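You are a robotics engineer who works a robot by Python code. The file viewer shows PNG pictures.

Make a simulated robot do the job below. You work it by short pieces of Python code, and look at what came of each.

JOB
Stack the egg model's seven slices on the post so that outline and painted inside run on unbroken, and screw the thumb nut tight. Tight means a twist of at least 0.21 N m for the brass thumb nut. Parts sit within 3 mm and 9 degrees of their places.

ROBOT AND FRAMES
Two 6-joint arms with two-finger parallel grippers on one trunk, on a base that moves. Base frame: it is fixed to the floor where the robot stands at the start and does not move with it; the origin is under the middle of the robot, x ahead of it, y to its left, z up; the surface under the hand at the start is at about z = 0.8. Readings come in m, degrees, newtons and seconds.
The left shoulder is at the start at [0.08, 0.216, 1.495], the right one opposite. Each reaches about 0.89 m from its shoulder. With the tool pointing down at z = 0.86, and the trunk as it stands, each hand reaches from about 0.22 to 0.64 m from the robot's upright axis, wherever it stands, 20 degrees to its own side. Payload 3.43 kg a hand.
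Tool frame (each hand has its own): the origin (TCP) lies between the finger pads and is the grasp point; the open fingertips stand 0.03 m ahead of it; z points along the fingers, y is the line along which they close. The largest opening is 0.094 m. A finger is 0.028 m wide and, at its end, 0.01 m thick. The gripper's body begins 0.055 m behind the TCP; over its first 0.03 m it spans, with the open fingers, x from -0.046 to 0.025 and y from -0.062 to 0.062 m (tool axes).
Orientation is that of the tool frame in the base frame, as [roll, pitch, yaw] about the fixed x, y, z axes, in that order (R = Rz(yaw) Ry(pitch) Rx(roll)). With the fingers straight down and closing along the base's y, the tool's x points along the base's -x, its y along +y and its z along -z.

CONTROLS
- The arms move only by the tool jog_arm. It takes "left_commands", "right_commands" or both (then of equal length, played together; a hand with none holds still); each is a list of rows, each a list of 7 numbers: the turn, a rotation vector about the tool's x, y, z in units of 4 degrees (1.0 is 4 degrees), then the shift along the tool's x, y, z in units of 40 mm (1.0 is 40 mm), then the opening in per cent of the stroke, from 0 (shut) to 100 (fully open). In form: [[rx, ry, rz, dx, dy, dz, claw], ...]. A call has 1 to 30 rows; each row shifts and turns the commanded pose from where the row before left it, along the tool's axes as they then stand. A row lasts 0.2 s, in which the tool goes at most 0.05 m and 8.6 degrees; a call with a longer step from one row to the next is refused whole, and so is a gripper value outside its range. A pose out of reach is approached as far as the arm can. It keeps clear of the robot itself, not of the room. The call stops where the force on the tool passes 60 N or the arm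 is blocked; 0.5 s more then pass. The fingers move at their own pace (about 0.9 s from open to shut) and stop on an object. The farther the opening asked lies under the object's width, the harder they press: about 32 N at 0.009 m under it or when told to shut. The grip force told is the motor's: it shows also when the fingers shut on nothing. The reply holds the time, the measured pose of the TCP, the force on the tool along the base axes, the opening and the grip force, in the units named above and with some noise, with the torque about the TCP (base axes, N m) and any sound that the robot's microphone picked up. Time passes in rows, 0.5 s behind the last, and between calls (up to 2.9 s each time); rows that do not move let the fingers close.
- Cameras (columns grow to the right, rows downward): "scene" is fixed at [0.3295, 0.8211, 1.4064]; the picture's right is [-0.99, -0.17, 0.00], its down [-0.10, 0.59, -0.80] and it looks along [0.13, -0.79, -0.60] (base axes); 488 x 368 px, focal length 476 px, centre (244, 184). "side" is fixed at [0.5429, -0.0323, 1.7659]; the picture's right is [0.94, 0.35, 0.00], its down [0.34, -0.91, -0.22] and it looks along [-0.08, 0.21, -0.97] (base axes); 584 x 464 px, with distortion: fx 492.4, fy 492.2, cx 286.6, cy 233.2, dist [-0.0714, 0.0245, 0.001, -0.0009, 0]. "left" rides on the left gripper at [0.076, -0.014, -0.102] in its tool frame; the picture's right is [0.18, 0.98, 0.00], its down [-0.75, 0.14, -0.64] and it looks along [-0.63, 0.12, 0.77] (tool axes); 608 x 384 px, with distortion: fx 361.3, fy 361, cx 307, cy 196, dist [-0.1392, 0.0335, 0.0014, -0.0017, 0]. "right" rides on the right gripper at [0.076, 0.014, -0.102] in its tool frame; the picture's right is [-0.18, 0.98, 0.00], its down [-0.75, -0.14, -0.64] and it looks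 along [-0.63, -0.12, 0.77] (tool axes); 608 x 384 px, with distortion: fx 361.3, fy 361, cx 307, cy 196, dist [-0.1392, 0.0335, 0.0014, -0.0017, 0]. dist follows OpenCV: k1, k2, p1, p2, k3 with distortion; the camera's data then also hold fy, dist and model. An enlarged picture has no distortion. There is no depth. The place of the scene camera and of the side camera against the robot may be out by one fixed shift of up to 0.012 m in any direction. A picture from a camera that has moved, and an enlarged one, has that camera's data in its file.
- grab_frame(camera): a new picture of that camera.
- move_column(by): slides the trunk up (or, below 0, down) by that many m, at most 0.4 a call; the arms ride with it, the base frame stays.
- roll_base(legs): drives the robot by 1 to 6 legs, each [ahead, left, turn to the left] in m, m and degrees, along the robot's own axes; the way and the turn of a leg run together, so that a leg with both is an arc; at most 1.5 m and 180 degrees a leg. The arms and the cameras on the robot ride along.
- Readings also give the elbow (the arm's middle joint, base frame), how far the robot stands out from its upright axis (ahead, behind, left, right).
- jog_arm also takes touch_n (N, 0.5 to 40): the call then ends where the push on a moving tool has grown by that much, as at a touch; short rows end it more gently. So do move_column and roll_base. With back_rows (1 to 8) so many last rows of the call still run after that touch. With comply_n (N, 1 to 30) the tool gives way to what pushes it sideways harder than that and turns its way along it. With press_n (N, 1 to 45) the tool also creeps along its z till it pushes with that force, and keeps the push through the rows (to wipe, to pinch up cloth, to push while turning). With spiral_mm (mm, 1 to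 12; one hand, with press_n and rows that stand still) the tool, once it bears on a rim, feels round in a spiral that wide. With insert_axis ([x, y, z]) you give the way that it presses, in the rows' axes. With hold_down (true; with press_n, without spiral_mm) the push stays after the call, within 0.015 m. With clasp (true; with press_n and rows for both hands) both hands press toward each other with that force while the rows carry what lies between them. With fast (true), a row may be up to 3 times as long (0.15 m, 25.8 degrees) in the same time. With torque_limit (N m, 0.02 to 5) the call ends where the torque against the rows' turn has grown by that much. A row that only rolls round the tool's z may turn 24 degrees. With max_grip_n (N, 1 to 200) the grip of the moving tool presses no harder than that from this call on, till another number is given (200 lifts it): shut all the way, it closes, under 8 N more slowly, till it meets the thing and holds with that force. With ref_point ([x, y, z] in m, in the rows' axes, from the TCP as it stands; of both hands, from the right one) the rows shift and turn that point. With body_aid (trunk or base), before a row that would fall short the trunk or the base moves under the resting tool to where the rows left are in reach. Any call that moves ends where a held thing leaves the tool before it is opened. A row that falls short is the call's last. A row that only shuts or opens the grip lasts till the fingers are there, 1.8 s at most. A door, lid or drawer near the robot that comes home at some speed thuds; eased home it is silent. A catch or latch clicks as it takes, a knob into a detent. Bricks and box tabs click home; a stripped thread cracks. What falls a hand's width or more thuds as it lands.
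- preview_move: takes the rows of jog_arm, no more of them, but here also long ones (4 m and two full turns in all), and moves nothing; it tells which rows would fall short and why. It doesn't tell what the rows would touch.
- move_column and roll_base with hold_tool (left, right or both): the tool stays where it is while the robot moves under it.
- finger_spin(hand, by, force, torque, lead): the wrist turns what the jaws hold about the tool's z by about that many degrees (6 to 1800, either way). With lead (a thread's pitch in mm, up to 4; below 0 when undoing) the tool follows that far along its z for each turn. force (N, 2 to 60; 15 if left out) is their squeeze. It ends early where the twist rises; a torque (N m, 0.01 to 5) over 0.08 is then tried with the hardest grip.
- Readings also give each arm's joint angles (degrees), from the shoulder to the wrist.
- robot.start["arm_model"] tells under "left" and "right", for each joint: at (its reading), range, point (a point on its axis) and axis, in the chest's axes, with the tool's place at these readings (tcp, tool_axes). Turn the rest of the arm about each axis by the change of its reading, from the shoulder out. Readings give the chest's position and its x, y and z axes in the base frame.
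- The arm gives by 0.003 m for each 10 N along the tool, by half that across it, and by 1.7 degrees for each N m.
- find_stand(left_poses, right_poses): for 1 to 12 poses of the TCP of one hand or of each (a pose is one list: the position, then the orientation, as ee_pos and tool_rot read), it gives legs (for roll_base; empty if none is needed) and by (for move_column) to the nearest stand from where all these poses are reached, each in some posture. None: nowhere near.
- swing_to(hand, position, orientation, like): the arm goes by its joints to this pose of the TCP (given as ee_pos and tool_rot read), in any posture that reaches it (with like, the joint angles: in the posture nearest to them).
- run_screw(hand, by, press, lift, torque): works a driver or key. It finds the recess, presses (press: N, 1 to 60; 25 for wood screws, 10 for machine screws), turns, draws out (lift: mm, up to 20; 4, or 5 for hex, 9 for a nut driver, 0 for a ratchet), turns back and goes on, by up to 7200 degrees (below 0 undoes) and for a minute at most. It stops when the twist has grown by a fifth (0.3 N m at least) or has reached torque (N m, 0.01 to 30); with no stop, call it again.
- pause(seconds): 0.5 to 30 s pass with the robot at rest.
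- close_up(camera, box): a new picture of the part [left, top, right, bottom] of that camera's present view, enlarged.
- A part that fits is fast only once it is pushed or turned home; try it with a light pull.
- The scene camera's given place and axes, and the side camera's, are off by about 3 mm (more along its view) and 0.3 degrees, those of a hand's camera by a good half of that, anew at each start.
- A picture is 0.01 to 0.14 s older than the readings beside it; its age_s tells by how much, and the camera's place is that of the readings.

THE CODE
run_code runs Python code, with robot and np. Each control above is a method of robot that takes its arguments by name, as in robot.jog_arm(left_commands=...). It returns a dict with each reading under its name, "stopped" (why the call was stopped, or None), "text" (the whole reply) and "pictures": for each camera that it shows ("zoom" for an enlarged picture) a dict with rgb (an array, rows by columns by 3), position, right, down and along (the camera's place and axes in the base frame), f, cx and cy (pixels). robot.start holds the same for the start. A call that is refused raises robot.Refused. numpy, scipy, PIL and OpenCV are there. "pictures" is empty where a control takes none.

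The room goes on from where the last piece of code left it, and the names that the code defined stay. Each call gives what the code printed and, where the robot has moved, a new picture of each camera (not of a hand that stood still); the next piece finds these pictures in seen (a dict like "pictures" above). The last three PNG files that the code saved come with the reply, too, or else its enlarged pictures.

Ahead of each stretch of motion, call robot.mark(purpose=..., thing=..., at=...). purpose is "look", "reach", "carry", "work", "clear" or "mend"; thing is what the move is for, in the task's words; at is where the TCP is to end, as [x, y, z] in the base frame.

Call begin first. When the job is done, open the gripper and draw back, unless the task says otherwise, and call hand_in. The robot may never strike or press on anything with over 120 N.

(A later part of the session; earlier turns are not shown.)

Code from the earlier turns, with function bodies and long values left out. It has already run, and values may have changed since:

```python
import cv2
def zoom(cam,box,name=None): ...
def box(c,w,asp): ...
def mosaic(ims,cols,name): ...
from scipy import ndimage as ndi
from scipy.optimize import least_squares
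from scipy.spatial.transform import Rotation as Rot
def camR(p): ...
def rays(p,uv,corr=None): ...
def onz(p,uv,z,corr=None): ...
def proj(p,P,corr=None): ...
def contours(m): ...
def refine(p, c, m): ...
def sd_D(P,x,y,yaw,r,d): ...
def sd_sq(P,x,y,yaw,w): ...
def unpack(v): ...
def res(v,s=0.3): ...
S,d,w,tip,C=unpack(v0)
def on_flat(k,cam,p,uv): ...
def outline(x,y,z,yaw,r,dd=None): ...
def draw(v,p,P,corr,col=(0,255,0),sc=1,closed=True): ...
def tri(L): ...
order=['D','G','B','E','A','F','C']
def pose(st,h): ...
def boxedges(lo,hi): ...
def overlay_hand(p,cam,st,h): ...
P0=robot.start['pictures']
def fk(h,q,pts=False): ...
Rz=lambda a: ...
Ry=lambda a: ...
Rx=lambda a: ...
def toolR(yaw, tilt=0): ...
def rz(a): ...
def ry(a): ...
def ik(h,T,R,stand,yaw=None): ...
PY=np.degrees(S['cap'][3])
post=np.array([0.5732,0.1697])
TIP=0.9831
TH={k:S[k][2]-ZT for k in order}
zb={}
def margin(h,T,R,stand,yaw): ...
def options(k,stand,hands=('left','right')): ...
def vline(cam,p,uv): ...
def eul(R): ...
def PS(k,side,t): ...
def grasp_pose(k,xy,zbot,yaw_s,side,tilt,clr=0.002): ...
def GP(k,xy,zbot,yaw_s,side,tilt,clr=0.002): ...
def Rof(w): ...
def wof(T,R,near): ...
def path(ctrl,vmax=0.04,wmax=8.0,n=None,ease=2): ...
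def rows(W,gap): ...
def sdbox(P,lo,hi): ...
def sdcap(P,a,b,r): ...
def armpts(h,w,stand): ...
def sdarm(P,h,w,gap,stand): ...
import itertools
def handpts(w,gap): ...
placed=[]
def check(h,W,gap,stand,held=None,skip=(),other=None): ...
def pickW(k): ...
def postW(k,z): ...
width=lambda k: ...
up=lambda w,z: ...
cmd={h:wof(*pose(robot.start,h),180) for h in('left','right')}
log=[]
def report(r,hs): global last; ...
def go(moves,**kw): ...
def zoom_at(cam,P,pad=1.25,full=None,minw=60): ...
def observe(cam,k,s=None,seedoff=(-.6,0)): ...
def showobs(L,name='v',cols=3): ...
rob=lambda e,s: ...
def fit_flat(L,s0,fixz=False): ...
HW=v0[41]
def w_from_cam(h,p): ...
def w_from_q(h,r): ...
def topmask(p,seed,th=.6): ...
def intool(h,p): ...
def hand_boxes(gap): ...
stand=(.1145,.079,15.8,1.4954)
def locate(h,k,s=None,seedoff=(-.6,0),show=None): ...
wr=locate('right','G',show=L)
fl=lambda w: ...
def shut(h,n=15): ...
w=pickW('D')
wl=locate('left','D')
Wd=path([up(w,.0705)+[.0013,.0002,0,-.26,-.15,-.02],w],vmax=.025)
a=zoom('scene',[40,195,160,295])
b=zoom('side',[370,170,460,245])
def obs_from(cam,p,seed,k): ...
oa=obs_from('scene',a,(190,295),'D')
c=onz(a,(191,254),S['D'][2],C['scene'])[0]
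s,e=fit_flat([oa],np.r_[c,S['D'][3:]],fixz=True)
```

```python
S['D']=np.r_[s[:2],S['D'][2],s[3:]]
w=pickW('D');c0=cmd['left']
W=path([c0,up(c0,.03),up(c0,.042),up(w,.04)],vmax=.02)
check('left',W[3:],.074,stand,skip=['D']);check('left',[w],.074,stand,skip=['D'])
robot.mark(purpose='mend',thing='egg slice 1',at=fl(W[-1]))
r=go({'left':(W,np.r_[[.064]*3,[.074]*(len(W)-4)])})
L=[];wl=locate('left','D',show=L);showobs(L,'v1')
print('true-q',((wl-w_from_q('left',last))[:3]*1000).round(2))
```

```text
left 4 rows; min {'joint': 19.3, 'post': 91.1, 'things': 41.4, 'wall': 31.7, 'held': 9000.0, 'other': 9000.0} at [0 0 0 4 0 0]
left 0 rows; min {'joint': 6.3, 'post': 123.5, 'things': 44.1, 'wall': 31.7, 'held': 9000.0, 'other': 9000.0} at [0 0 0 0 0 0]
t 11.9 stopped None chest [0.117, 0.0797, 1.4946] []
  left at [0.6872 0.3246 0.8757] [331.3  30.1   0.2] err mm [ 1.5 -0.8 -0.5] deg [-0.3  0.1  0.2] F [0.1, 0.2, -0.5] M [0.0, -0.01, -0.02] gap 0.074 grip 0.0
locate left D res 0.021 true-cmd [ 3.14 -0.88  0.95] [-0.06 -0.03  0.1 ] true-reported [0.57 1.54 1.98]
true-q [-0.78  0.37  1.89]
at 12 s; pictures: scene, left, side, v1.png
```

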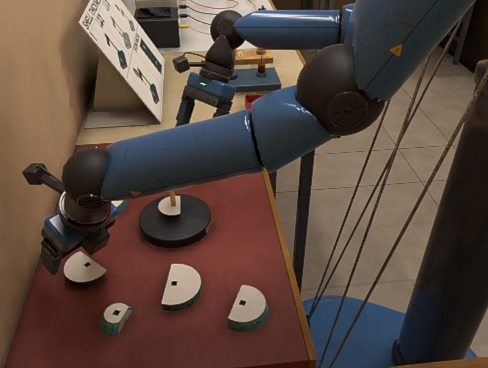

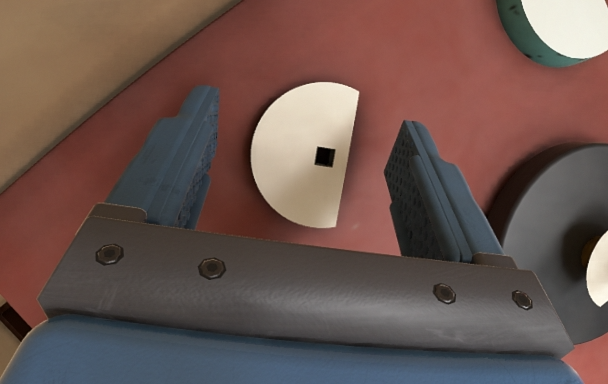

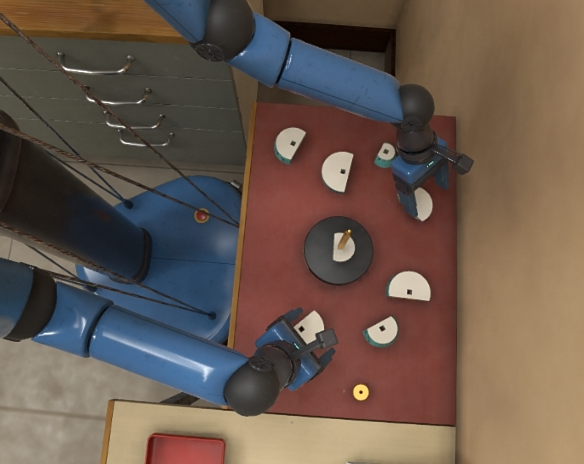

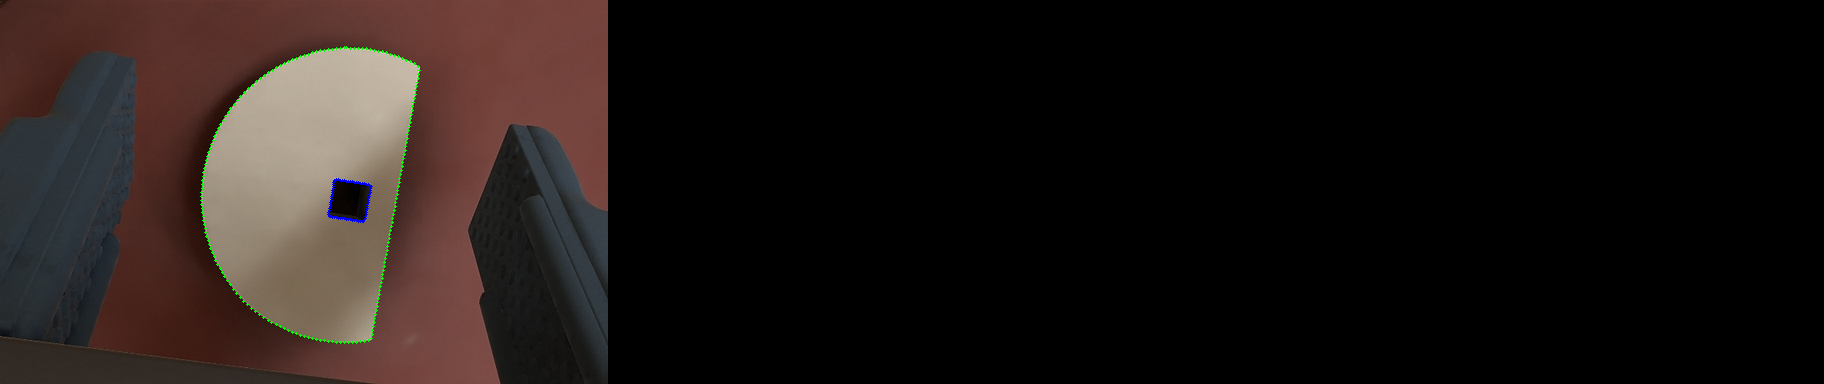

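```python
print(last['chest axes'])
cmd['left']=cmd['left']+[.0015,-.001,.001,0,0,0]
w=pickW('D')
robot.mark(purpose='reach',thing='egg slice 1',at=fl(w))
r=go({'left':(path([cmd['left'],w],vmax=.02),.074)},touch_n=6)
L=[];wl=locate('left','D',show=L)
if r['stopped'] is None and np.linalg.norm((wl-w)[:3])<.003:
    cmd['left']=np.r_[wl[:3],w[3:]];r=shut('left')
showobs(L,'v1',1)
```

```text
[[0.9623, 0.272, 0.0], [-0.272, 0.9623, 0.0001], [0.0, -0.0001, 1.0]]
t 14.1 stopped None chest [0.1175, 0.0799, 1.4946] []
  left at [0.6863 0.3259 0.8337] [331.8  30.   -0. ] err mm [ 0.6  0.5 -2.5] deg [ 0.2 -0.  -0. ] F [-0.3, -0.1, -0.2] M [0.0, 0.0, -0.02] gap 0.074 grip 0.1
locate left D res 0.023 true-cmd [1.65 0.78 0.04] [ 0.5  -0.16 -0.07] true-reported [-0.43  2.15  1.89]
t 16.0 stopped None chest [0.1172, 0.0798, 1.4946] []
  left at [0.6867 0.3259 0.8338] [331.8  30.   -0. ] err mm [-0.6 -0.3 -2.4] deg [ 0.2 -0.  -0. ] F [0.6, -0.3, 0.5] M [-0.01, 0.01, -0.01] gap 0.049 grip 15.0
at 16 s; pictures: scene, left, side, v1.png
```

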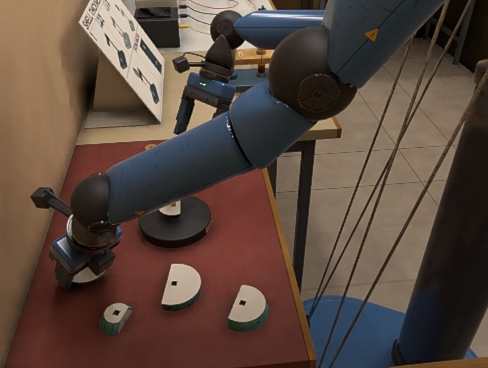

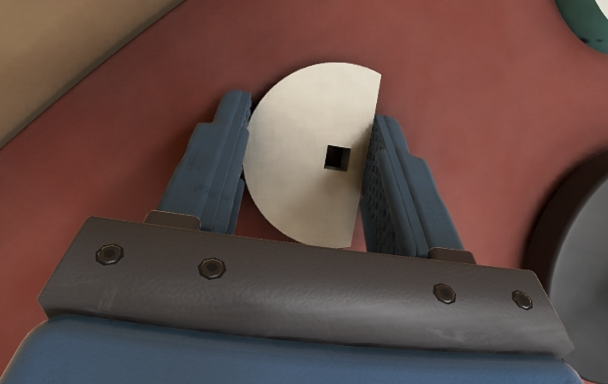

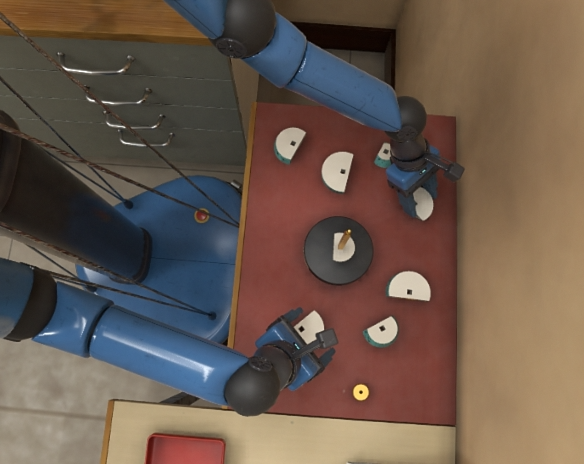

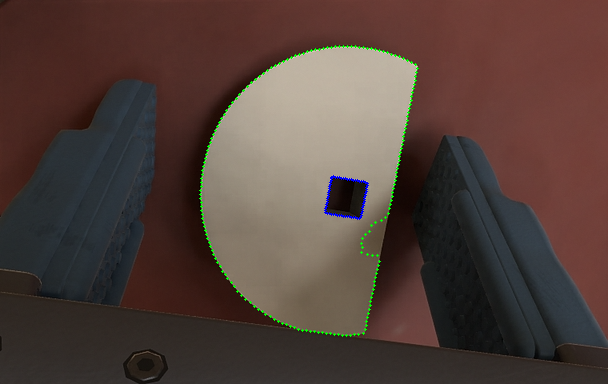

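```python
held_off={};INH={}
def nominal_inhand(k):
    w=postW(k,0);R=Rof(w);return R.T@(np.r_[post,TH[k]]-w[:3]),R.T@rz(PY)
def edge_pts(p,cam,Pw,Nw,rng=5):
    g=cv2.GaussianBlur(p['rgb'].astype(np.float32)[...,1:].mean(2),(0,0),.9)
    u=proj(p,Pw,C[cam]);n=proj(p,Pw+Nw*1e-4,C[cam])-u;n/=np.linalg.norm(n,axis=1)[:,None]
    ts=np.arange(-rng,rng+.01,.25);Q=u[None]+ts[:,None,None]*n[None]-.5
    prof=ndi.map_coordinates(g,[Q[...,1],Q[...,0]],order=3,mode='nearest');dd=-np.gradient(prof,axis=0)*4;kk=dd.argmax(0)
    ok=(dd.max(0)>8)&(kk>1)&(kk<len(ts)-2)&(u[:,0]>4)&(u[:,1]>4)&(u[:,0]<g.shape[1]-4)&(u[:,1]<g.shape[0]-4)
    return (u+n*ts[kk][:,None])[ok]
def model_pts(r):
    a0=np.arccos(d/r);a=np.linspace(a0+.03,2*np.pi-a0-.03,160);N=np.c_[np.cos(a),np.sin(a),0*a];hl=np.sqrt(r*r-d*d)*.96
    t=np.linspace(-hl,hl,80);Po=np.vstack([N*r,np.c_[0*t+d,t,0*t]]);No=np.vstack([N,np.tile([1,0,0],(80,1))])
    t=np.linspace(-HW,HW,14)*.8;Pi=np.vstack([np.c_[0*t+HW,t,0*t]@rz(90*j).T for j in range(4)]);Ni=np.vstack([np.tile(-rz(90*j)[:,0],(14,1)) for j in range(4)])
    return Po,No,Pi,Ni
def fit6(L,t0,R0_,r,scales,prior=3.):
    def f(v,s):
        t=t0+v[:3];R=R0_@Rot.from_rotvec(v[3:]).as_matrix();E=[]
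        for o in L:
            for key in'oi':
                if o[key] is None or len(o[key])==0: continue
                oo,dd=rays(o['p'],o[key],C[o['cam']]);oo=(oo-t)@R;dd=dd@R;P=oo+dd*(-oo[2]/dd[:,2])[:,None]
                E.append(sd_D(P,0,0,0,r,d) if key=='o' else sd_sq(P,0,0,0,HW))
        return np.r_[rob(np.concatenate(E)*1000,s),np.degrees(v[3:5])/prior*s]
    v=np.zeros(6)
    for s in scales: so=least_squares(f,v,args=(s,),x_scale=[.001]*3+[.02]*3);v=so.x
    return t0+v[:3],R0_@Rot.from_rotvec(v[3:]).as_matrix(),np.median(abs(so.fun))
def inhand(h,k,show=None):
    t0,R0_=nominal_inhand(k);r=S[k][4];Po,No,Pi,Ni=model_pts(r)
    pw=zoom_at(h,Po@R0_.T+t0,1.2,full=intool(h,P0[h]));p=intool(h,pw)
    sd=proj(p,t0+R0_@[-.55*r,0,0]+[.004,0,0],C[h])[0].astype(int)
    o=obs_from(h,p,sd,k);t,R,e=fit6([o],t0,R0_,r,(2,.5,.15),prior=.5)
    o=dict(cam=h,k=k,p=p,o=edge_pts(p,h,Po@R.T+t,No@R.T),i=edge_pts(p,h,Pi@R.T+t,Ni@R.T,3))
    t,R,e=fit6([o],t,R,r,(.2,.06))
    print('inhand',k,'res',e.round(3),'shift(slice axes)',((t-t0)@R0_*1000).round(2),'rot',np.degrees(Rot.from_matrix(R0_.T@R).as_rotvec()).round(2))
    INH[k]=(t,R);held_off[k]=t-R[:,2]*TH[k]
    if show is not None: show.append(o)
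    return t,R
L=[];inhand('left','D',L)
def over(k,z,useR=False):
    w=postW(k,z)
    if useR: w=wof(w[:3],rz(PY)@INH[k][1].T,w[3])
    w[:3]=np.r_[post,z]-Rof(w)@held_off[k];return w
def carry_path(h,k,z=TIP+.008):
    a=cmd[h];b=over(k,z)
    m1=a.copy();m1[2]=a[2]+.07
    m2=a+(b-a)*[.15,.15,1,.55,.55,.55];m2[2]+=.01
    m3=a+(b-a)*[.7,.7,1,.92,.92,.92];m3[2]+=.008
    return path([a,m1,m2,m3,b],vmax=.035)
W=carry_path('left','D');check('left',W,.05,stand,held='D',other=cmd['right'])
txt=robot.preview_move(left_commands=rows(W,0))['text'];print(txt)
if 'short' not in txt:
    robot.mark(purpose='carry',thing='egg slice 1',at=fl(over('D',zb['D'])))
    r=go({'left':(W,0)});inhand('left','D',L)
showobs(L,'v1',2)
```

```text
inhand D res 0.02 shift(slice axes) [-0.29 -0.98 -0.01] rot [0.39 0.3  0.28]
left 12 rows; min {'joint': 5.7, 'post': 10.8, 'things': 44.5, 'wall': 29.9, 'held': 8.0, 'other': 103.9} at [ 0 11  0  0 12 12]
every row is in reach
t 18.8 stopped None chest [0.1172, 0.0798, 1.4946] []
  left at [0.5812 0.1801 1.0227] [286.3  30.2   0. ] err mm [-1.8 -0.8 -3.4] deg [0.2 0.2 0. ] F [0.1, 0.8, -0.4] M [0.02, -0.01, 0.01] gap 0.049 grip 15.4
inhand D res 0.019 shift(slice axes) [-0.32 -0.91  0.02] rot [ 0.13 -0.2   0.28]
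at 19 s; pictures: scene, left, side, v1.png
```

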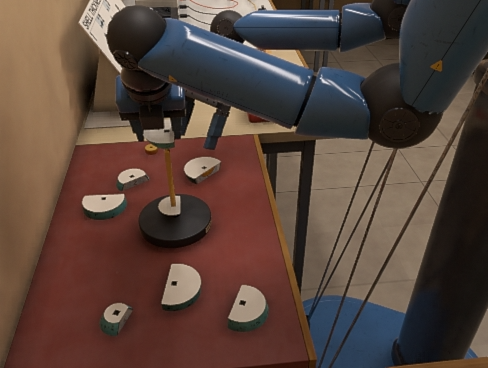

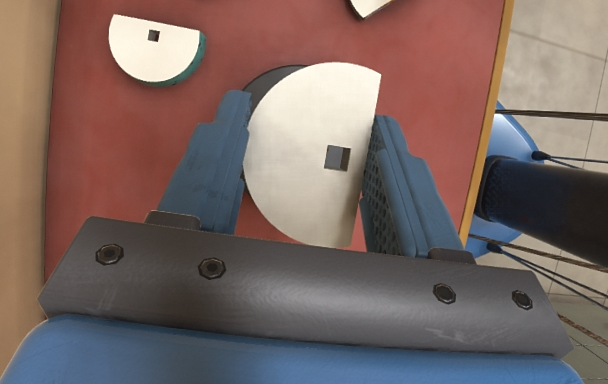

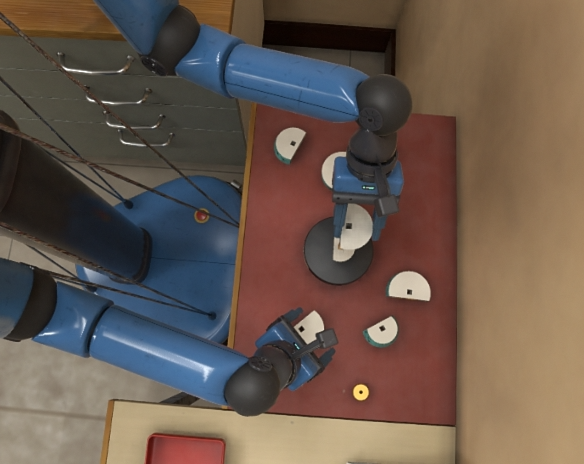

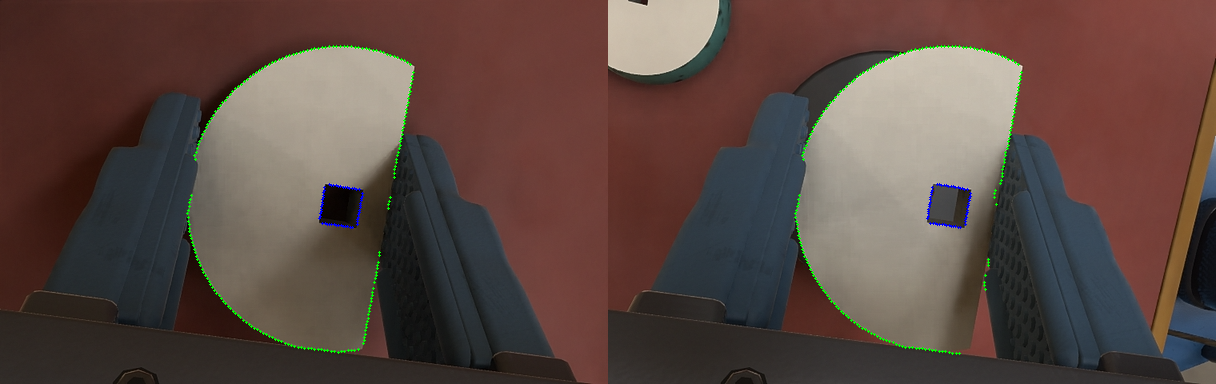

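```python
def held_world(h,k,cams=('side','scene'),show=None,w=None):
    w=cmd[h] if w is None else w
    t=w[:3]+Rof(w)@INH[k][0];R=Rof(w)@INH[k][1];r=S[k][4];Po,No,Pi,Ni=model_pts(r);Lq=[]
    for cam in cams:
        p=zoom_at(cam,np.vstack([Po@R.T+t,[np.r_[post,TIP-.02]]]),1.25)
        Lq.append(p)
    return t,R,Lq
t,R,ps=held_world('left','D')
vis=[]
for cam,p in zip(('side','scene'),ps):
    v=cv2.resize(p['rgb'],None,fx=1.5,fy=1.5);Po,No,Pi,Ni=model_pts(S['D'][4]);draw(v,p,Po@R.T+t,C[cam],sc=1.5);draw(v,p,Pi@R.T+t,C[cam],sc=1.5);draw(v,p,outline(*post,TIP,0,.002,.002),C[cam],(255,0,255),sc=1.5);vis.append(v)
mosaic(vis,2,'v1')
wl=locate('left','E')
print(w_from_q('left',last)-cmd['left'])
```

```text
locate left E res 0.019 true-cmd [-3.89  0.85 -2.04] [0.1  0.06 0.14] true-reported [-2.97  2.66 -0.17]
[-0.0008 -0.001  -0.0029  0.1531  0.2263  0.1724]
at 19 s; pictures: v1.png
```

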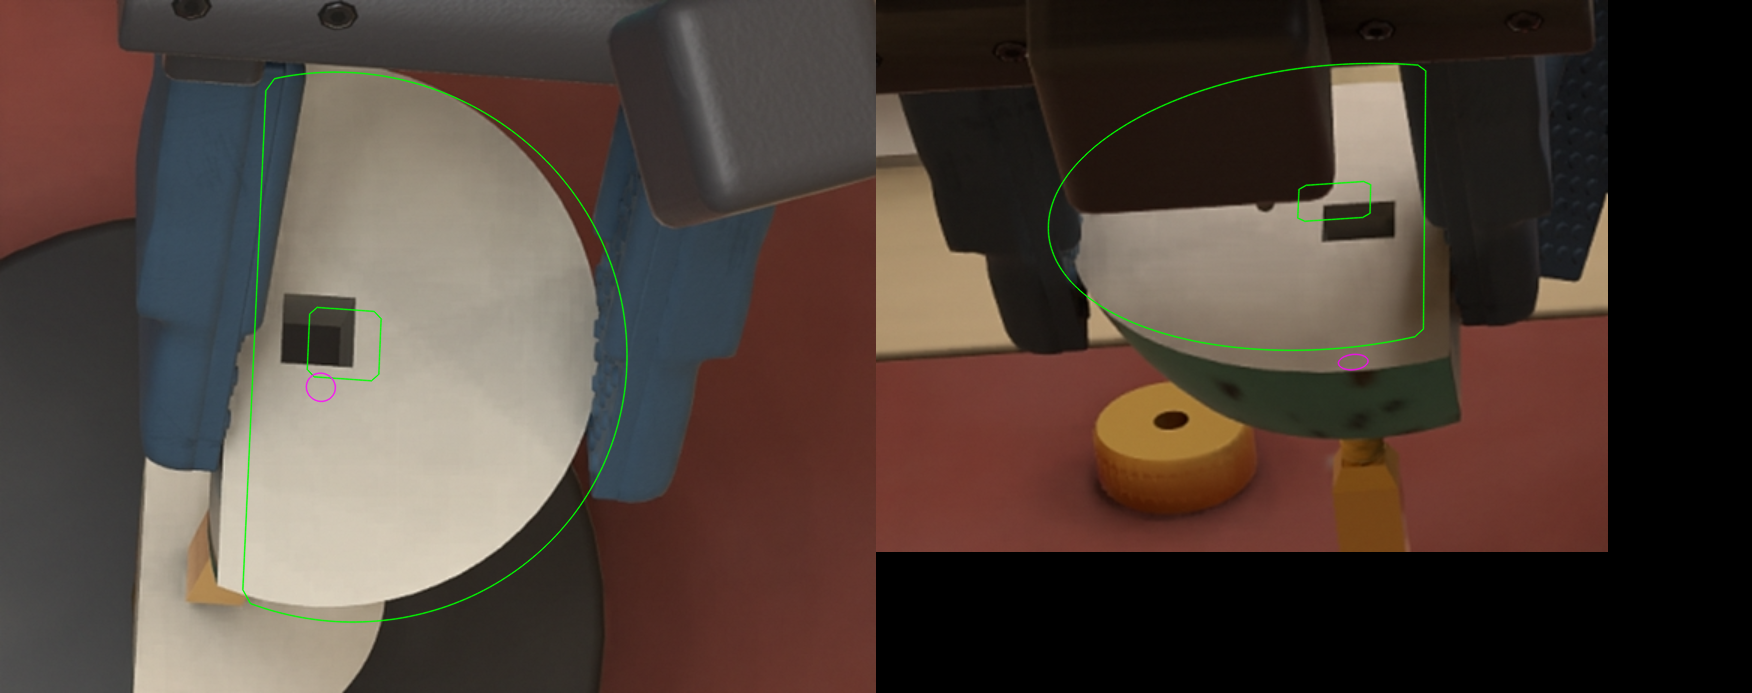

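```python
def hole_px(cam,p,t,R,rad=60):
    # dark square inside the bright top face, nearest to the prediction
    u=proj(p,t,C[cam])[0];g=cv2.GaussianBlur(p['rgb'].astype(np.float32)[...,1:].mean(2),(0,0),.8)
    Po,No,Pi,Ni=model_pts(.03);ui=proj(p,Pi@R.T+t,C[cam]);n=proj(p,(Pi+Ni*1e-4)@R.T+t,C[cam])-ui;n/=np.linalg.norm(n,axis=1)[:,None]
    def score(D):
        A=ui[None]+D[:,None]-.5;f=lambda Q:ndi.map_coordinates(g,[Q[...,1],Q[...,0]],order=1,mode='nearest')
        return np.sqrt(np.clip(f(A-n)-f(A+n),0,None)).mean(1)
    D=np.array(list(itertools.product(np.arange(-rad,rad+1.),repeat=2)));b0=D[score(D).argmax()]
    D=b0+np.array(list(itertools.product(np.arange(-1.5,1.51,.1),repeat=2)));sc=score(D)
    return u+D[sc.argmax()],sc.max()
us=[hole_px(c,p,t,R) for c,p in zip(('side','scene'),ps)];print(us)
Ph,e=tri([(c,p,u[0]) for c,p,u in zip(('side','scene'),ps,us)]);print(Ph,e,(Ph-t)*1000)
print('post base check');o=observe('scene','cap',seedoff=(-.6,-.3));print(fit_flat([o],S['cap'],fixz=True)[0]-S['cap'])
```

```text
[(array([212.1798, 220.2777]), np.float32(8.403052)), (array([321.7895, 147.4831]), np.float32(8.324688))]
[0.5695 0.1709 1.0063] [np.float64(0.13), np.float64(0.13)] [-3.6611  1.1753 -2.068 ]
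post base check
[ 0.0001  0.0002  0.0626 -0.0019  0.    ]
at 19 s; pictures: 105_zoom.png
```

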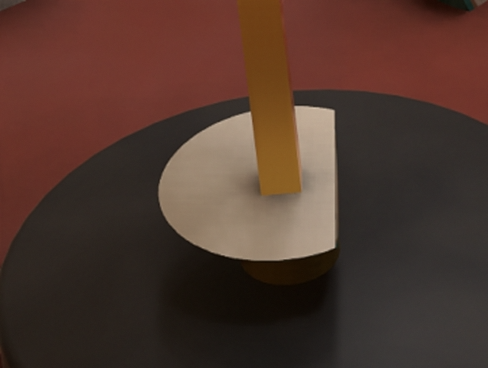

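```python
_ff=fit_flat
def fit_flat(L,s0,fixz=False):
    s,e=_ff(L,s0,fixz)
    if fixz: s[2]=s0[2]
    return s,e
cmd['left']=cmd['left']+[-.00375,.00105,-.00205,.15,.1,.1]
b=over('D',.9695);b[3]-=.28;b[:3]=np.r_[post,.9695]-Rof(b)@held_off['D']
m=b.copy();m[2]=cmd['left'][2]-.001
W=np.array([cmd['left'],m,(m+b)/2,b])
r=go({'left':(W,0)},touch_n=4)
def measure_held(h,k,name='v1',cams=('side','scene')):
    t,R,ps=held_world(h,k,cams);us=[hole_px(c,p,t,R,45) for c,p in zip(cams,ps)]
    Ph,e=tri([(c,p,u[0]) for c,p,u in zip(cams,ps,us)]);print('hole',Ph,'miss',e,'score',[round(float(u[1]),1) for u in us],'true-cmd',((Ph-t)*1000).round(2),'off post',((Ph[:2]-post)*1000).round(2))
    vis=[]
    for c,p,u in zip(cams,ps,us):
        v=p['rgb'].copy();cv2.drawMarker(v,tuple(int(x) for x in u[0]),(0,255,0),cv2.MARKER_CROSS,8);vis.append(v)
    t_,R_=INH[k];ph=zoom_at(h,model_pts(.02)[0]@R_.T+t_,1.0,full=intool(h,P0[h]));vis.append(ph['rgb'])
    mosaic(vis,3,name);return Ph-t
dv=measure_held('left','D');wl=locate('left','E')
```

```text
t 20.1 stopped None chest [0.1174, 0.0798, 1.4946] []
  left at [0.5872 0.1788 1.0048] [285.6  29.8   0.1] err mm [ 4.  -2.   0.3] deg [-0.2 -0.2  0.1] F [0.3, -0.3, -1.2] M [-0.02, 0.0, -0.02] gap 0.049 grip 15.2
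hole [0.5751 0.1697 0.9881] miss [np.float64(0.13), np.float64(0.13)] score [8.0, 8.3] true-cmd [ 1.87 -0.01  1.33] off post [1.92 0.04]
locate left E res 0.021 true-cmd [2.01 0.05 1.61] [-0.11 -0.33  0.02] true-reported [-2.72  2.23  1.83]
at 20 s; pictures: scene, left, side, v1.png
```

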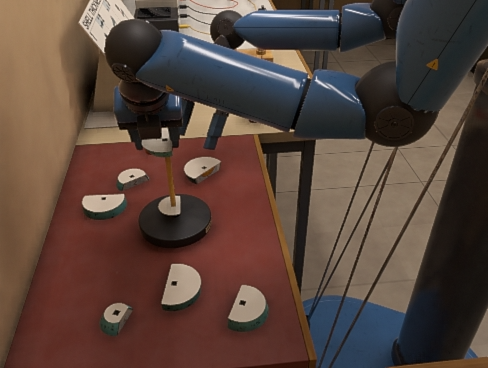

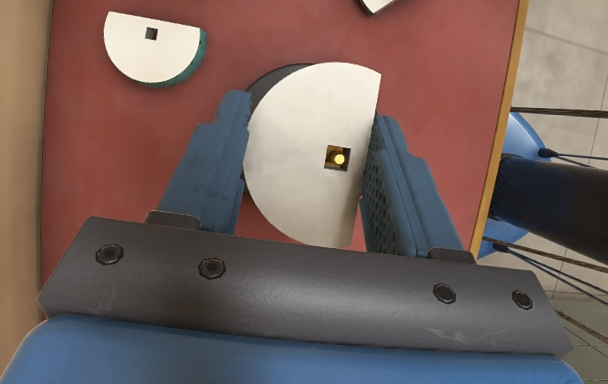

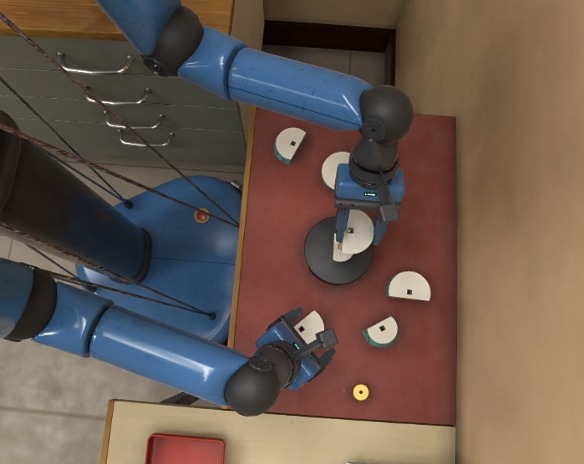

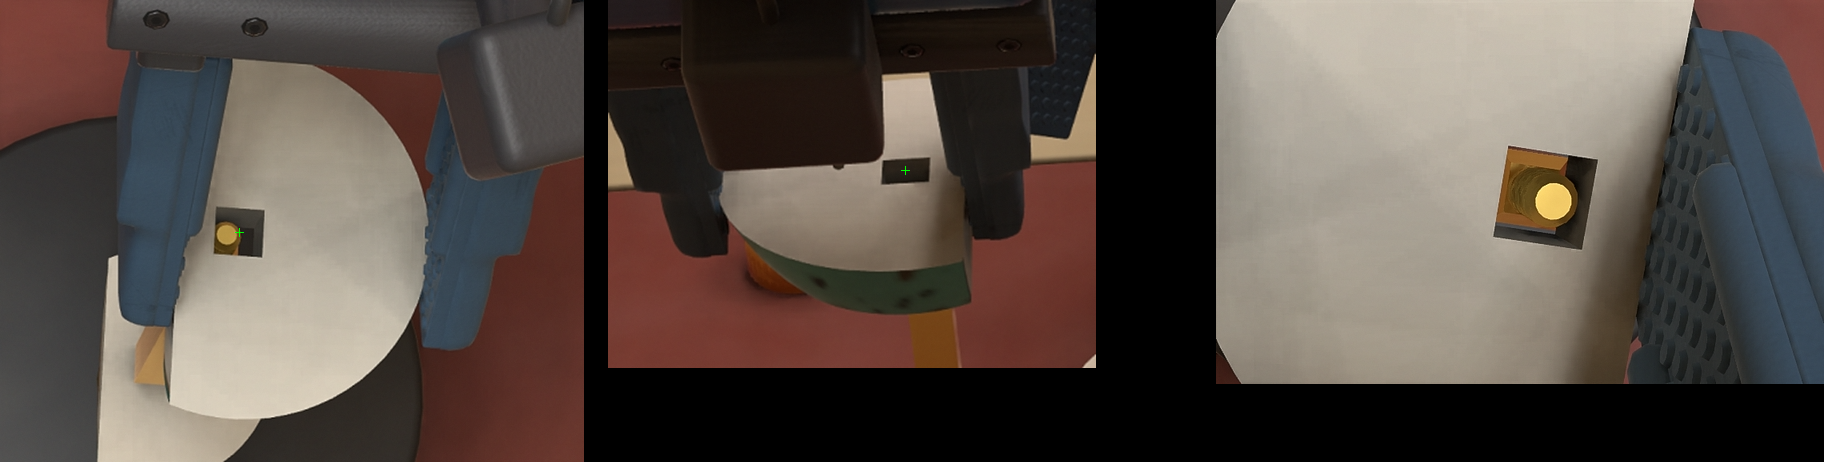

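```python
def tq(h,wt): print('true-q',((wt-w_from_q(h,last))[:3]*1000).round(2),last[h+'_joint angles'])
tq('left',wl)
cmd['left'][:3]+=dv
b=cmd['left'].copy();b[:3]=np.r_[post,.915]-Rof(b)@held_off['D']
m=b.copy();m[2]=cmd['left'][2]-.003
W=np.vstack([cmd['left'],np.linspace(m,b,11)])
r=go({'left':(W,0)},touch_n=5)
inhand('left','D');dv=measure_held('left','D');wl=locate('left','E');tq('left',wl)
```

```text
true-q [-2.56  2.83  1.23] [-20.2, 11.4, 0.0, 91.7, 27.8, -91.6, 113.8]
t 22.9 stopped None chest [0.1171, 0.0797, 1.4946] []
  left at [0.5843 0.1786 0.9494] [285.6  29.8   0.1] err mm [ 1.1 -2.2 -0.6] deg [-0.2 -0.2  0.1] F [-0.3, 0.5, 0.7] M [-0.03, 0.03, 0.03] gap 0.049 grip 15.1
inhand D res 0.021 shift(slice axes) [-0.27 -0.95 -0.14] rot [0.66 1.   0.27]
hole [0.5769 0.1782 0.936 ] miss [np.float64(2.65), np.float64(2.65)] score [3.9, 2.6] true-cmd [3.69 8.44 3.84] off post [3.68 8.52]
locate left E res 0.024 true-cmd [0.13 0.51 0.49] [-0.15 -0.22  0.08] true-reported [-2.6   2.37  2.05]
true-q [-2.66  2.69  1.5 ] [-20.1, 10.9, 0.0, 82.3, 28.1, -82.9, 109.1]
at 23 s; pictures: scene, left, side, v1.png
```

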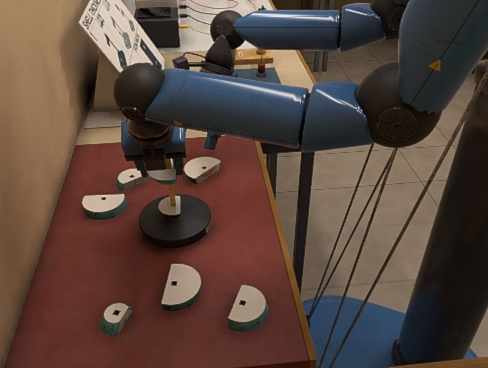

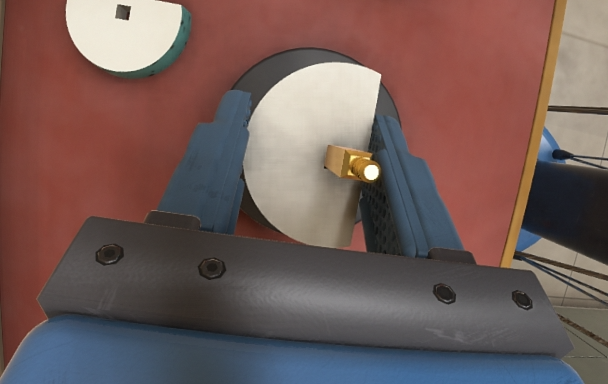

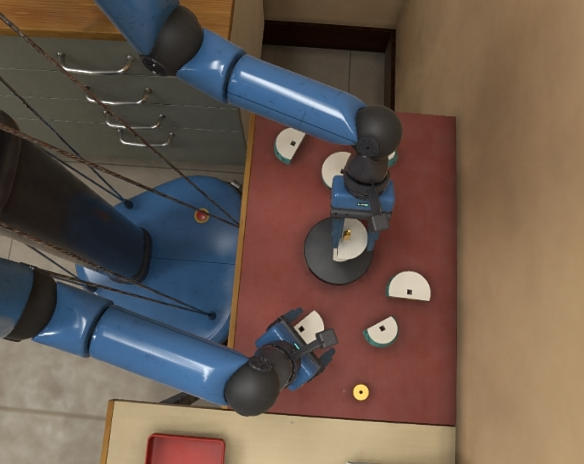

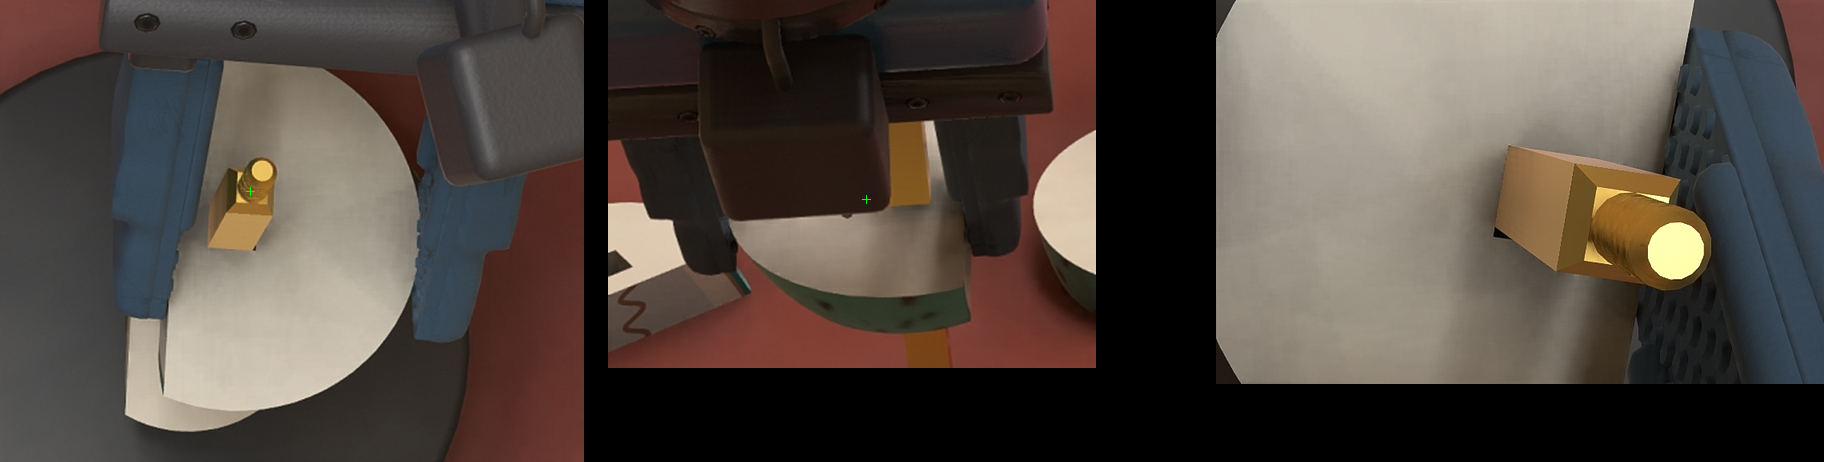

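```python
cmd['left'][:3]=wl[:3]
b=cmd['left'].copy();b[:3]=np.r_[post,zb['D']-.0006]-Rof(b)@held_off['D']
r=go({'left':(np.linspace(cmd['left'],b,15),0)},touch_n=4)
inhand('left','D')
wq=w_from_q('left',last);wq[:3]+=[-.0026,.0027,.0015];print('slice bottom',wq[:3]+Rof(wq)@held_off['D'],zb['D'])
a=zoom('scene',[120,150,230,233],'v1')
```

```text
t 26.1 stopped None chest [0.1169, 0.0798, 1.4947] []
  left at [0.5853 0.1776 0.881 ] [285.6  29.9   0.1] err mm [ 2.4 -3.3 -1.8] deg [-0.2 -0.1  0.1] F [0.1, 0.1, 1.4] M [-0.04, 0.04, 0.01] gap 0.049 grip 14.6
inhand D res 0.011 shift(slice axes) [-0.28 -0.87 -0.07] rot [-0.03  0.47  0.15]
slice bottom [0.5738 0.1699 0.8474] 0.8483115826154324
at 26 s; pictures: scene, left, side, v1.png
```

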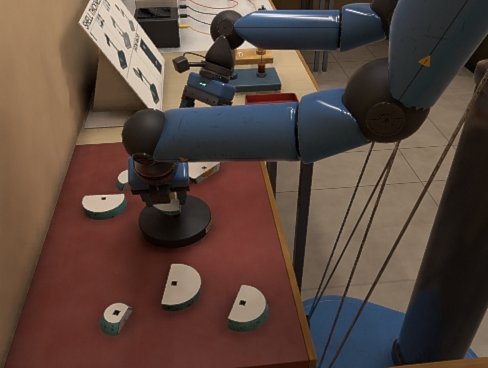

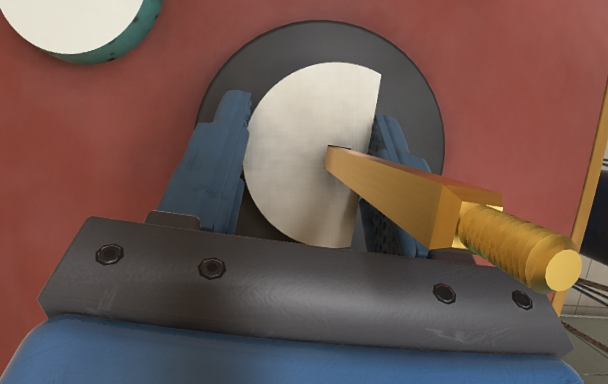

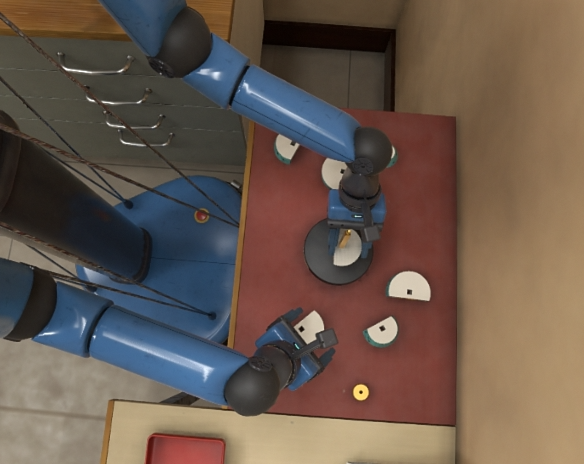

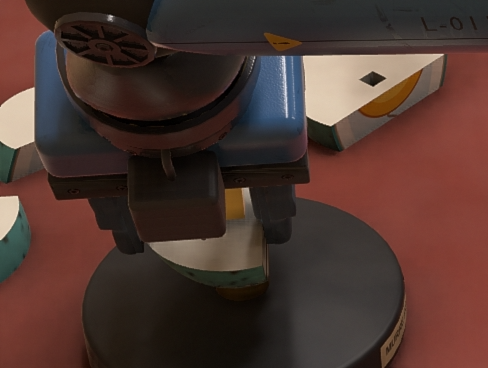

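```python
stand=(.1172,.0798,15.8,1.4946)
def release(h,gap): return go({h:(np.array([cmd[h],cmd[h]]),gap)})
def back(w,s): return w-np.r_[Rof(w)[:,2]*s,0,0,0]
def set_placed(k):
    placed.append(k);S[k]=np.r_[post,zb[k]+TH[k],np.radians(PY),S[k][4]]
wr=locate('right','G');tq('right',wr)
c0=cmd['left'];waitL=np.r_[.50,.365,.965,180,8,0]
WL=path([c0,back(c0,.06),back(c0,.11)+[-.01,.03,0,-15,-2,0],waitL]);cmd['right']=wr
WR=path([wr,up(pickW('G'),.028)],n=len(WL)-1)
placed.append('D');check('left',WL,.068,stand,other=WR);placed.pop()
check('right',np.linspace(postW('G',TIP+.02),postW('G',zb['G']),4),.06,stand,other=waitL,skip='DG')
txt=robot.preview_move(left_commands=rows(WL,.068),right_commands=rows(WR,.078))['text'];print(txt)
if 'short' not in txt:
    robot.mark(purpose='clear',thing='egg slice 1',at=fl(waitL))
    release('left',.068);set_placed('D')
    r=go({'left':(WL,np.r_[[.068]*5,[.08]*(len(WL)-6)]),'right':(WR,.078)})
    L=[];wr=locate('right','G',show=L);tq('right',wr)
    L+=[observe('side','D',seedoff=(-.6,.3)),observe('scene','D',seedoff=(-.6,-.3))];s,e=fit_flat(L[1:],S['D']);print((s-S['D'])[:3]*1000,np.degrees(s-S['D'])[3]);showobs(L,'v1')
```

```text
locate right G res 0.022 true-cmd [0.12 0.45 0.09] [ 0.04 -0.05 -0.08] true-reported [-1.7   2.07  0.29]
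true-q [-2.55  1.85  0.5 ] [15.1, -13.6, 0.0, 101.2, 26.6, -72.6, 116.9]
left 17 rows; min {'joint': 2.0, 'post': 6.4, 'things': 31.3, 'wall': 134.9, 'held': 9000.0, 'other': 81.5} at [12  0  0  7  0  0]
right 3 rows; min {'joint': 12.3, 'post': 9.7, 'things': 47.7, 'wall': 165.1, 'held': 9000.0, 'other': 94.5} at [0 3 3 0 0 2]
every row is in reach
t 27.1 stopped None chest [0.1172, 0.0798, 1.4946] []
  left at [0.5859 0.1784 0.8804] [285.6  29.9   0.1] err mm [ 3.  -2.5 -2.4] deg [-0.2 -0.1  0.1] F [-1.2, -0.2, 0.2] M [0.01, 0.0, 0.0] gap 0.0681 grip 0.0
t 30.8 stopped None chest [0.1172, 0.0799, 1.4946] []
  left at [0.501  0.3624 0.9625] [179.9   8.2   0.1] err mm [ 1.  -2.6 -2.5] deg [-0.1  0.2  0.1] F [0.5, 0.0, 0.0] M [-0.01, -0.05, 0.0] gap 0.0797 grip 0.1
  right at [ 0.5681 -0.0143  0.8626] [59.2 30.2  0. ] err mm [ 2.2 -1.7 -1.6] deg [-0.1  0.2  0. ] F [0.2, 0.4, -0.2] M [0.02, -0.01, 0.0] gap 0.078 grip 0.1
locate right G res 0.023 true-cmd [ 0.5   0.28 -0.53] [-0.1   0.06  0.01] true-reported [-2.09  2.5   0.6 ]
true-q [-1.88  1.06  0.59] [14.9, -12.6, 0.0, 92.4, 28.0, -65.6, 113.1]
[ 0.2458 -1.4687  4.8326] -0.14773824643306932
at 31 s; pictures: scene, right, left, side, v1.png
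```

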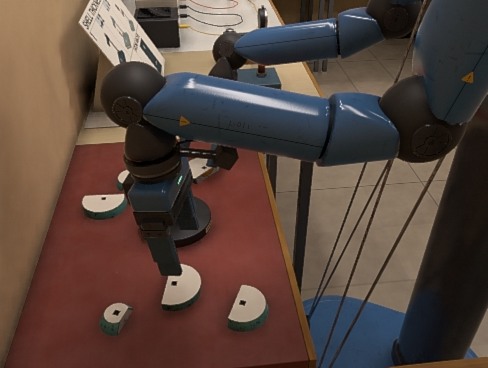

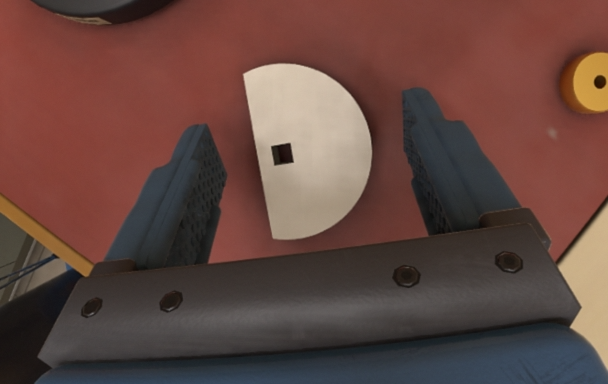

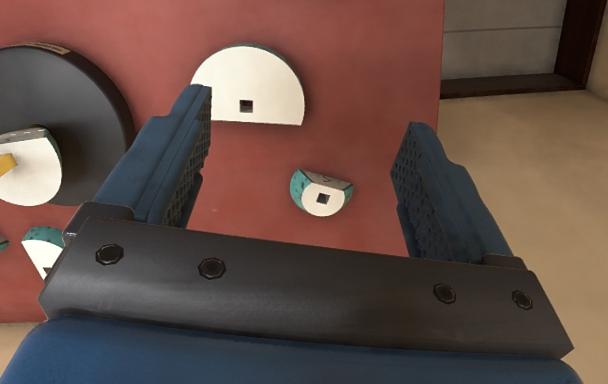

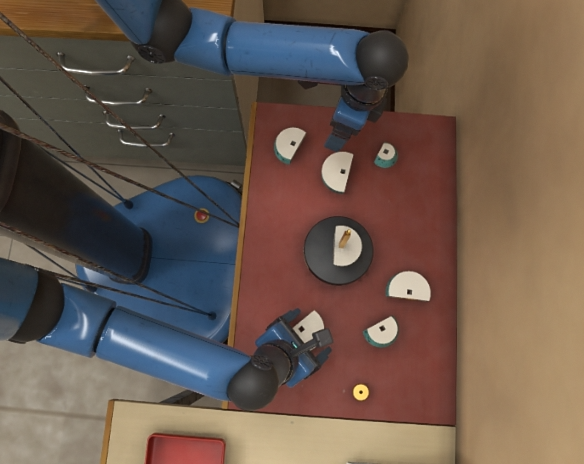

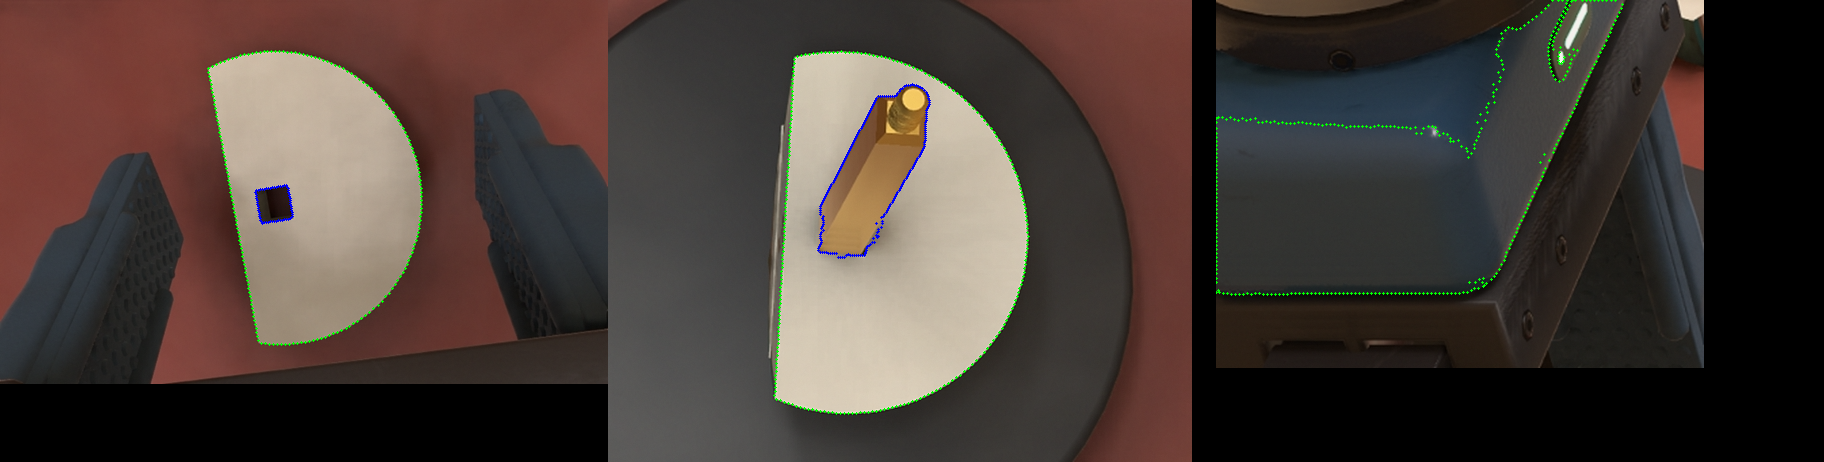

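```python
def carry_path(h,k,z=TIP+.007,peak=.018):
    a=cmd[h];b=over(k,z)
    m1=a.copy();m1[2]=a[2]+.07
    m2=a+(b-a)*[.15,.15,1,.55,.55,.55];m2[2]+=peak*.6
    m3=a+(b-a)*[.8,.8,1,.95,.95,.95];m3[2]+=peak*1.1
    return path([a,m1,m2,m3,up(b,peak*.8),b],vmax=.035,ease=3)
def pick(h,k,gap,w=None,grip=15):
    w=pickW(k) if w is None else w
    robot.mark(purpose='reach',thing='egg slice %d'%(order.index(k)+1),at=fl(w))
    r=go({h:(path([cmd[h],w],vmax=.02),gap)},touch_n=6)
    wt=locate(h,k)
    if r['stopped'] is None and np.linalg.norm((wt-w)[:3])<.003:
        cmd[h]=np.r_[wt[:3],w[3:]];r=shut(h,grip);inhand(h,k);return abs(r[h+'_finger_gap']-width(k))<.005
    return False
def carry(h,k,**kw):
    W=carry_path(h,k,**kw);oh='left' if h=='right' else 'right'
    check(h,W,width(k),stand,held=k,other=cmd[oh])
    txt=robot.preview_move(**{h+'_commands':rows(W,0)})['text'];print(txt)
    if 'short' in txt: return False
    robot.mark(purpose='carry',thing='egg slice %d'%(order.index(k)+1),at=fl(over(k,zb[k])))
    r=go({h:(W,0)});inhand(h,k);return r['stopped'] is None
def side_hole(h,k,wt,name='v1'):
    t,R,ps=held_world(h,k,('side',),w=wt);u,sc=hole_px('side',ps[0],t,R,30);Ph=onz(ps[0],u,t[2],C['side'])[0]
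    print('hole by hand cam',((t[:2]-post)*1000).round(2),'by side',((Ph[:2]-post)*1000).round(2),'score',round(float(sc),1),'bottom over tip',round((t[2]-TH[k]-TIP)*1000,1),'slice rot',np.degrees(Rot.from_matrix(rz(PY).T@R).as_rotvec()).round(2))
    v=ps[0]['rgb'].copy();cv2.drawMarker(v,tuple(int(x) for x in u),(0,255,0),cv2.MARKER_CROSS,8)
    t_,R_=INH[k];ph=zoom_at(h,model_pts(.02)[0]@R_.T+t_,1.0,full=intool(h,P0[h]));mosaic([v,ph['rgb']],2,name);return Ph-t
cmd['right']=wr
if pick('right','G',.078):
    W=carry_path('right','G');check('right',W,.055,stand,held='G',other=cmd['left'])
    if carry('right','G'):
        wq=w_from_q('right',last);wq[:3]+=[-.002,.0015,.0006];side_hole('right','G',wq)
```

```text
t 32.4 stopped None chest [0.1173, 0.0799, 1.4946] []
  right at [ 0.5675 -0.0145  0.8354] [59.2 30.2  0. ] err mm [ 1.6 -1.9 -0.8] deg [-0.1  0.2  0. ] F [-0.7, 0.1, -0.2] M [0.0, -0.01, -0.01] gap 0.078 grip 0.3
locate right G res 0.024 true-cmd [ 0.12 -0.58  0.24] [-0.11  0.16 -0.03] true-reported [-1.63  2.06  0.2 ]
t 34.4 stopped None chest [0.1173, 0.0799, 1.4946] []
  right at [ 0.5673 -0.0146  0.835 ] [59.  30.1  0. ] err mm [ 1.2 -1.4 -1.4] deg [-0.3  0.1  0. ] F [1.1, 0.3, 0.6] M [-0.04, 0.03, -0.01] gap 0.0535 grip 15.0
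inhand G res 0.017 shift(slice axes) [-0.08 -0.68  0.11] rot [-0.02  0.21  0.11]
right 14 rows; min {'joint': 10.1, 'post': 11.7, 'things': 72.5, 'wall': 165.3, 'held': 7.0, 'other': 118.9} at [10 14  1 14 14 14]
right 14 rows; min {'joint': 10.1, 'post': 11.4, 'things': 72.6, 'wall': 165.3, 'held': 7.0, 'other': 118.8} at [10 14  1 14 14 14]
every row is in reach
t 37.6 stopped None chest [0.1173, 0.0798, 1.4946] []
  right at [0.5897 0.1614 1.024 ] [105.9  30.2   0.3] err mm [-0.5 -3.3 -1. ] deg [-0.2  0.2  0.3] F [-0.2, 0.1, -1.4] M [0.0, -0.03, 0.0] gap 0.0535 grip 15.0
inhand G res 0.024 shift(slice axes) [-0.05 -0.91  0.2 ] rot [1.34 0.1  0.32]
hole by hand cam [-1.8  -1.47] by side [-1.99 -2.42] score 3.5 bottom over tip 7.3 slice rot [ 1.17 -0.03  0.22]
at 38 s; pictures: scene, right, side, v1.png
```

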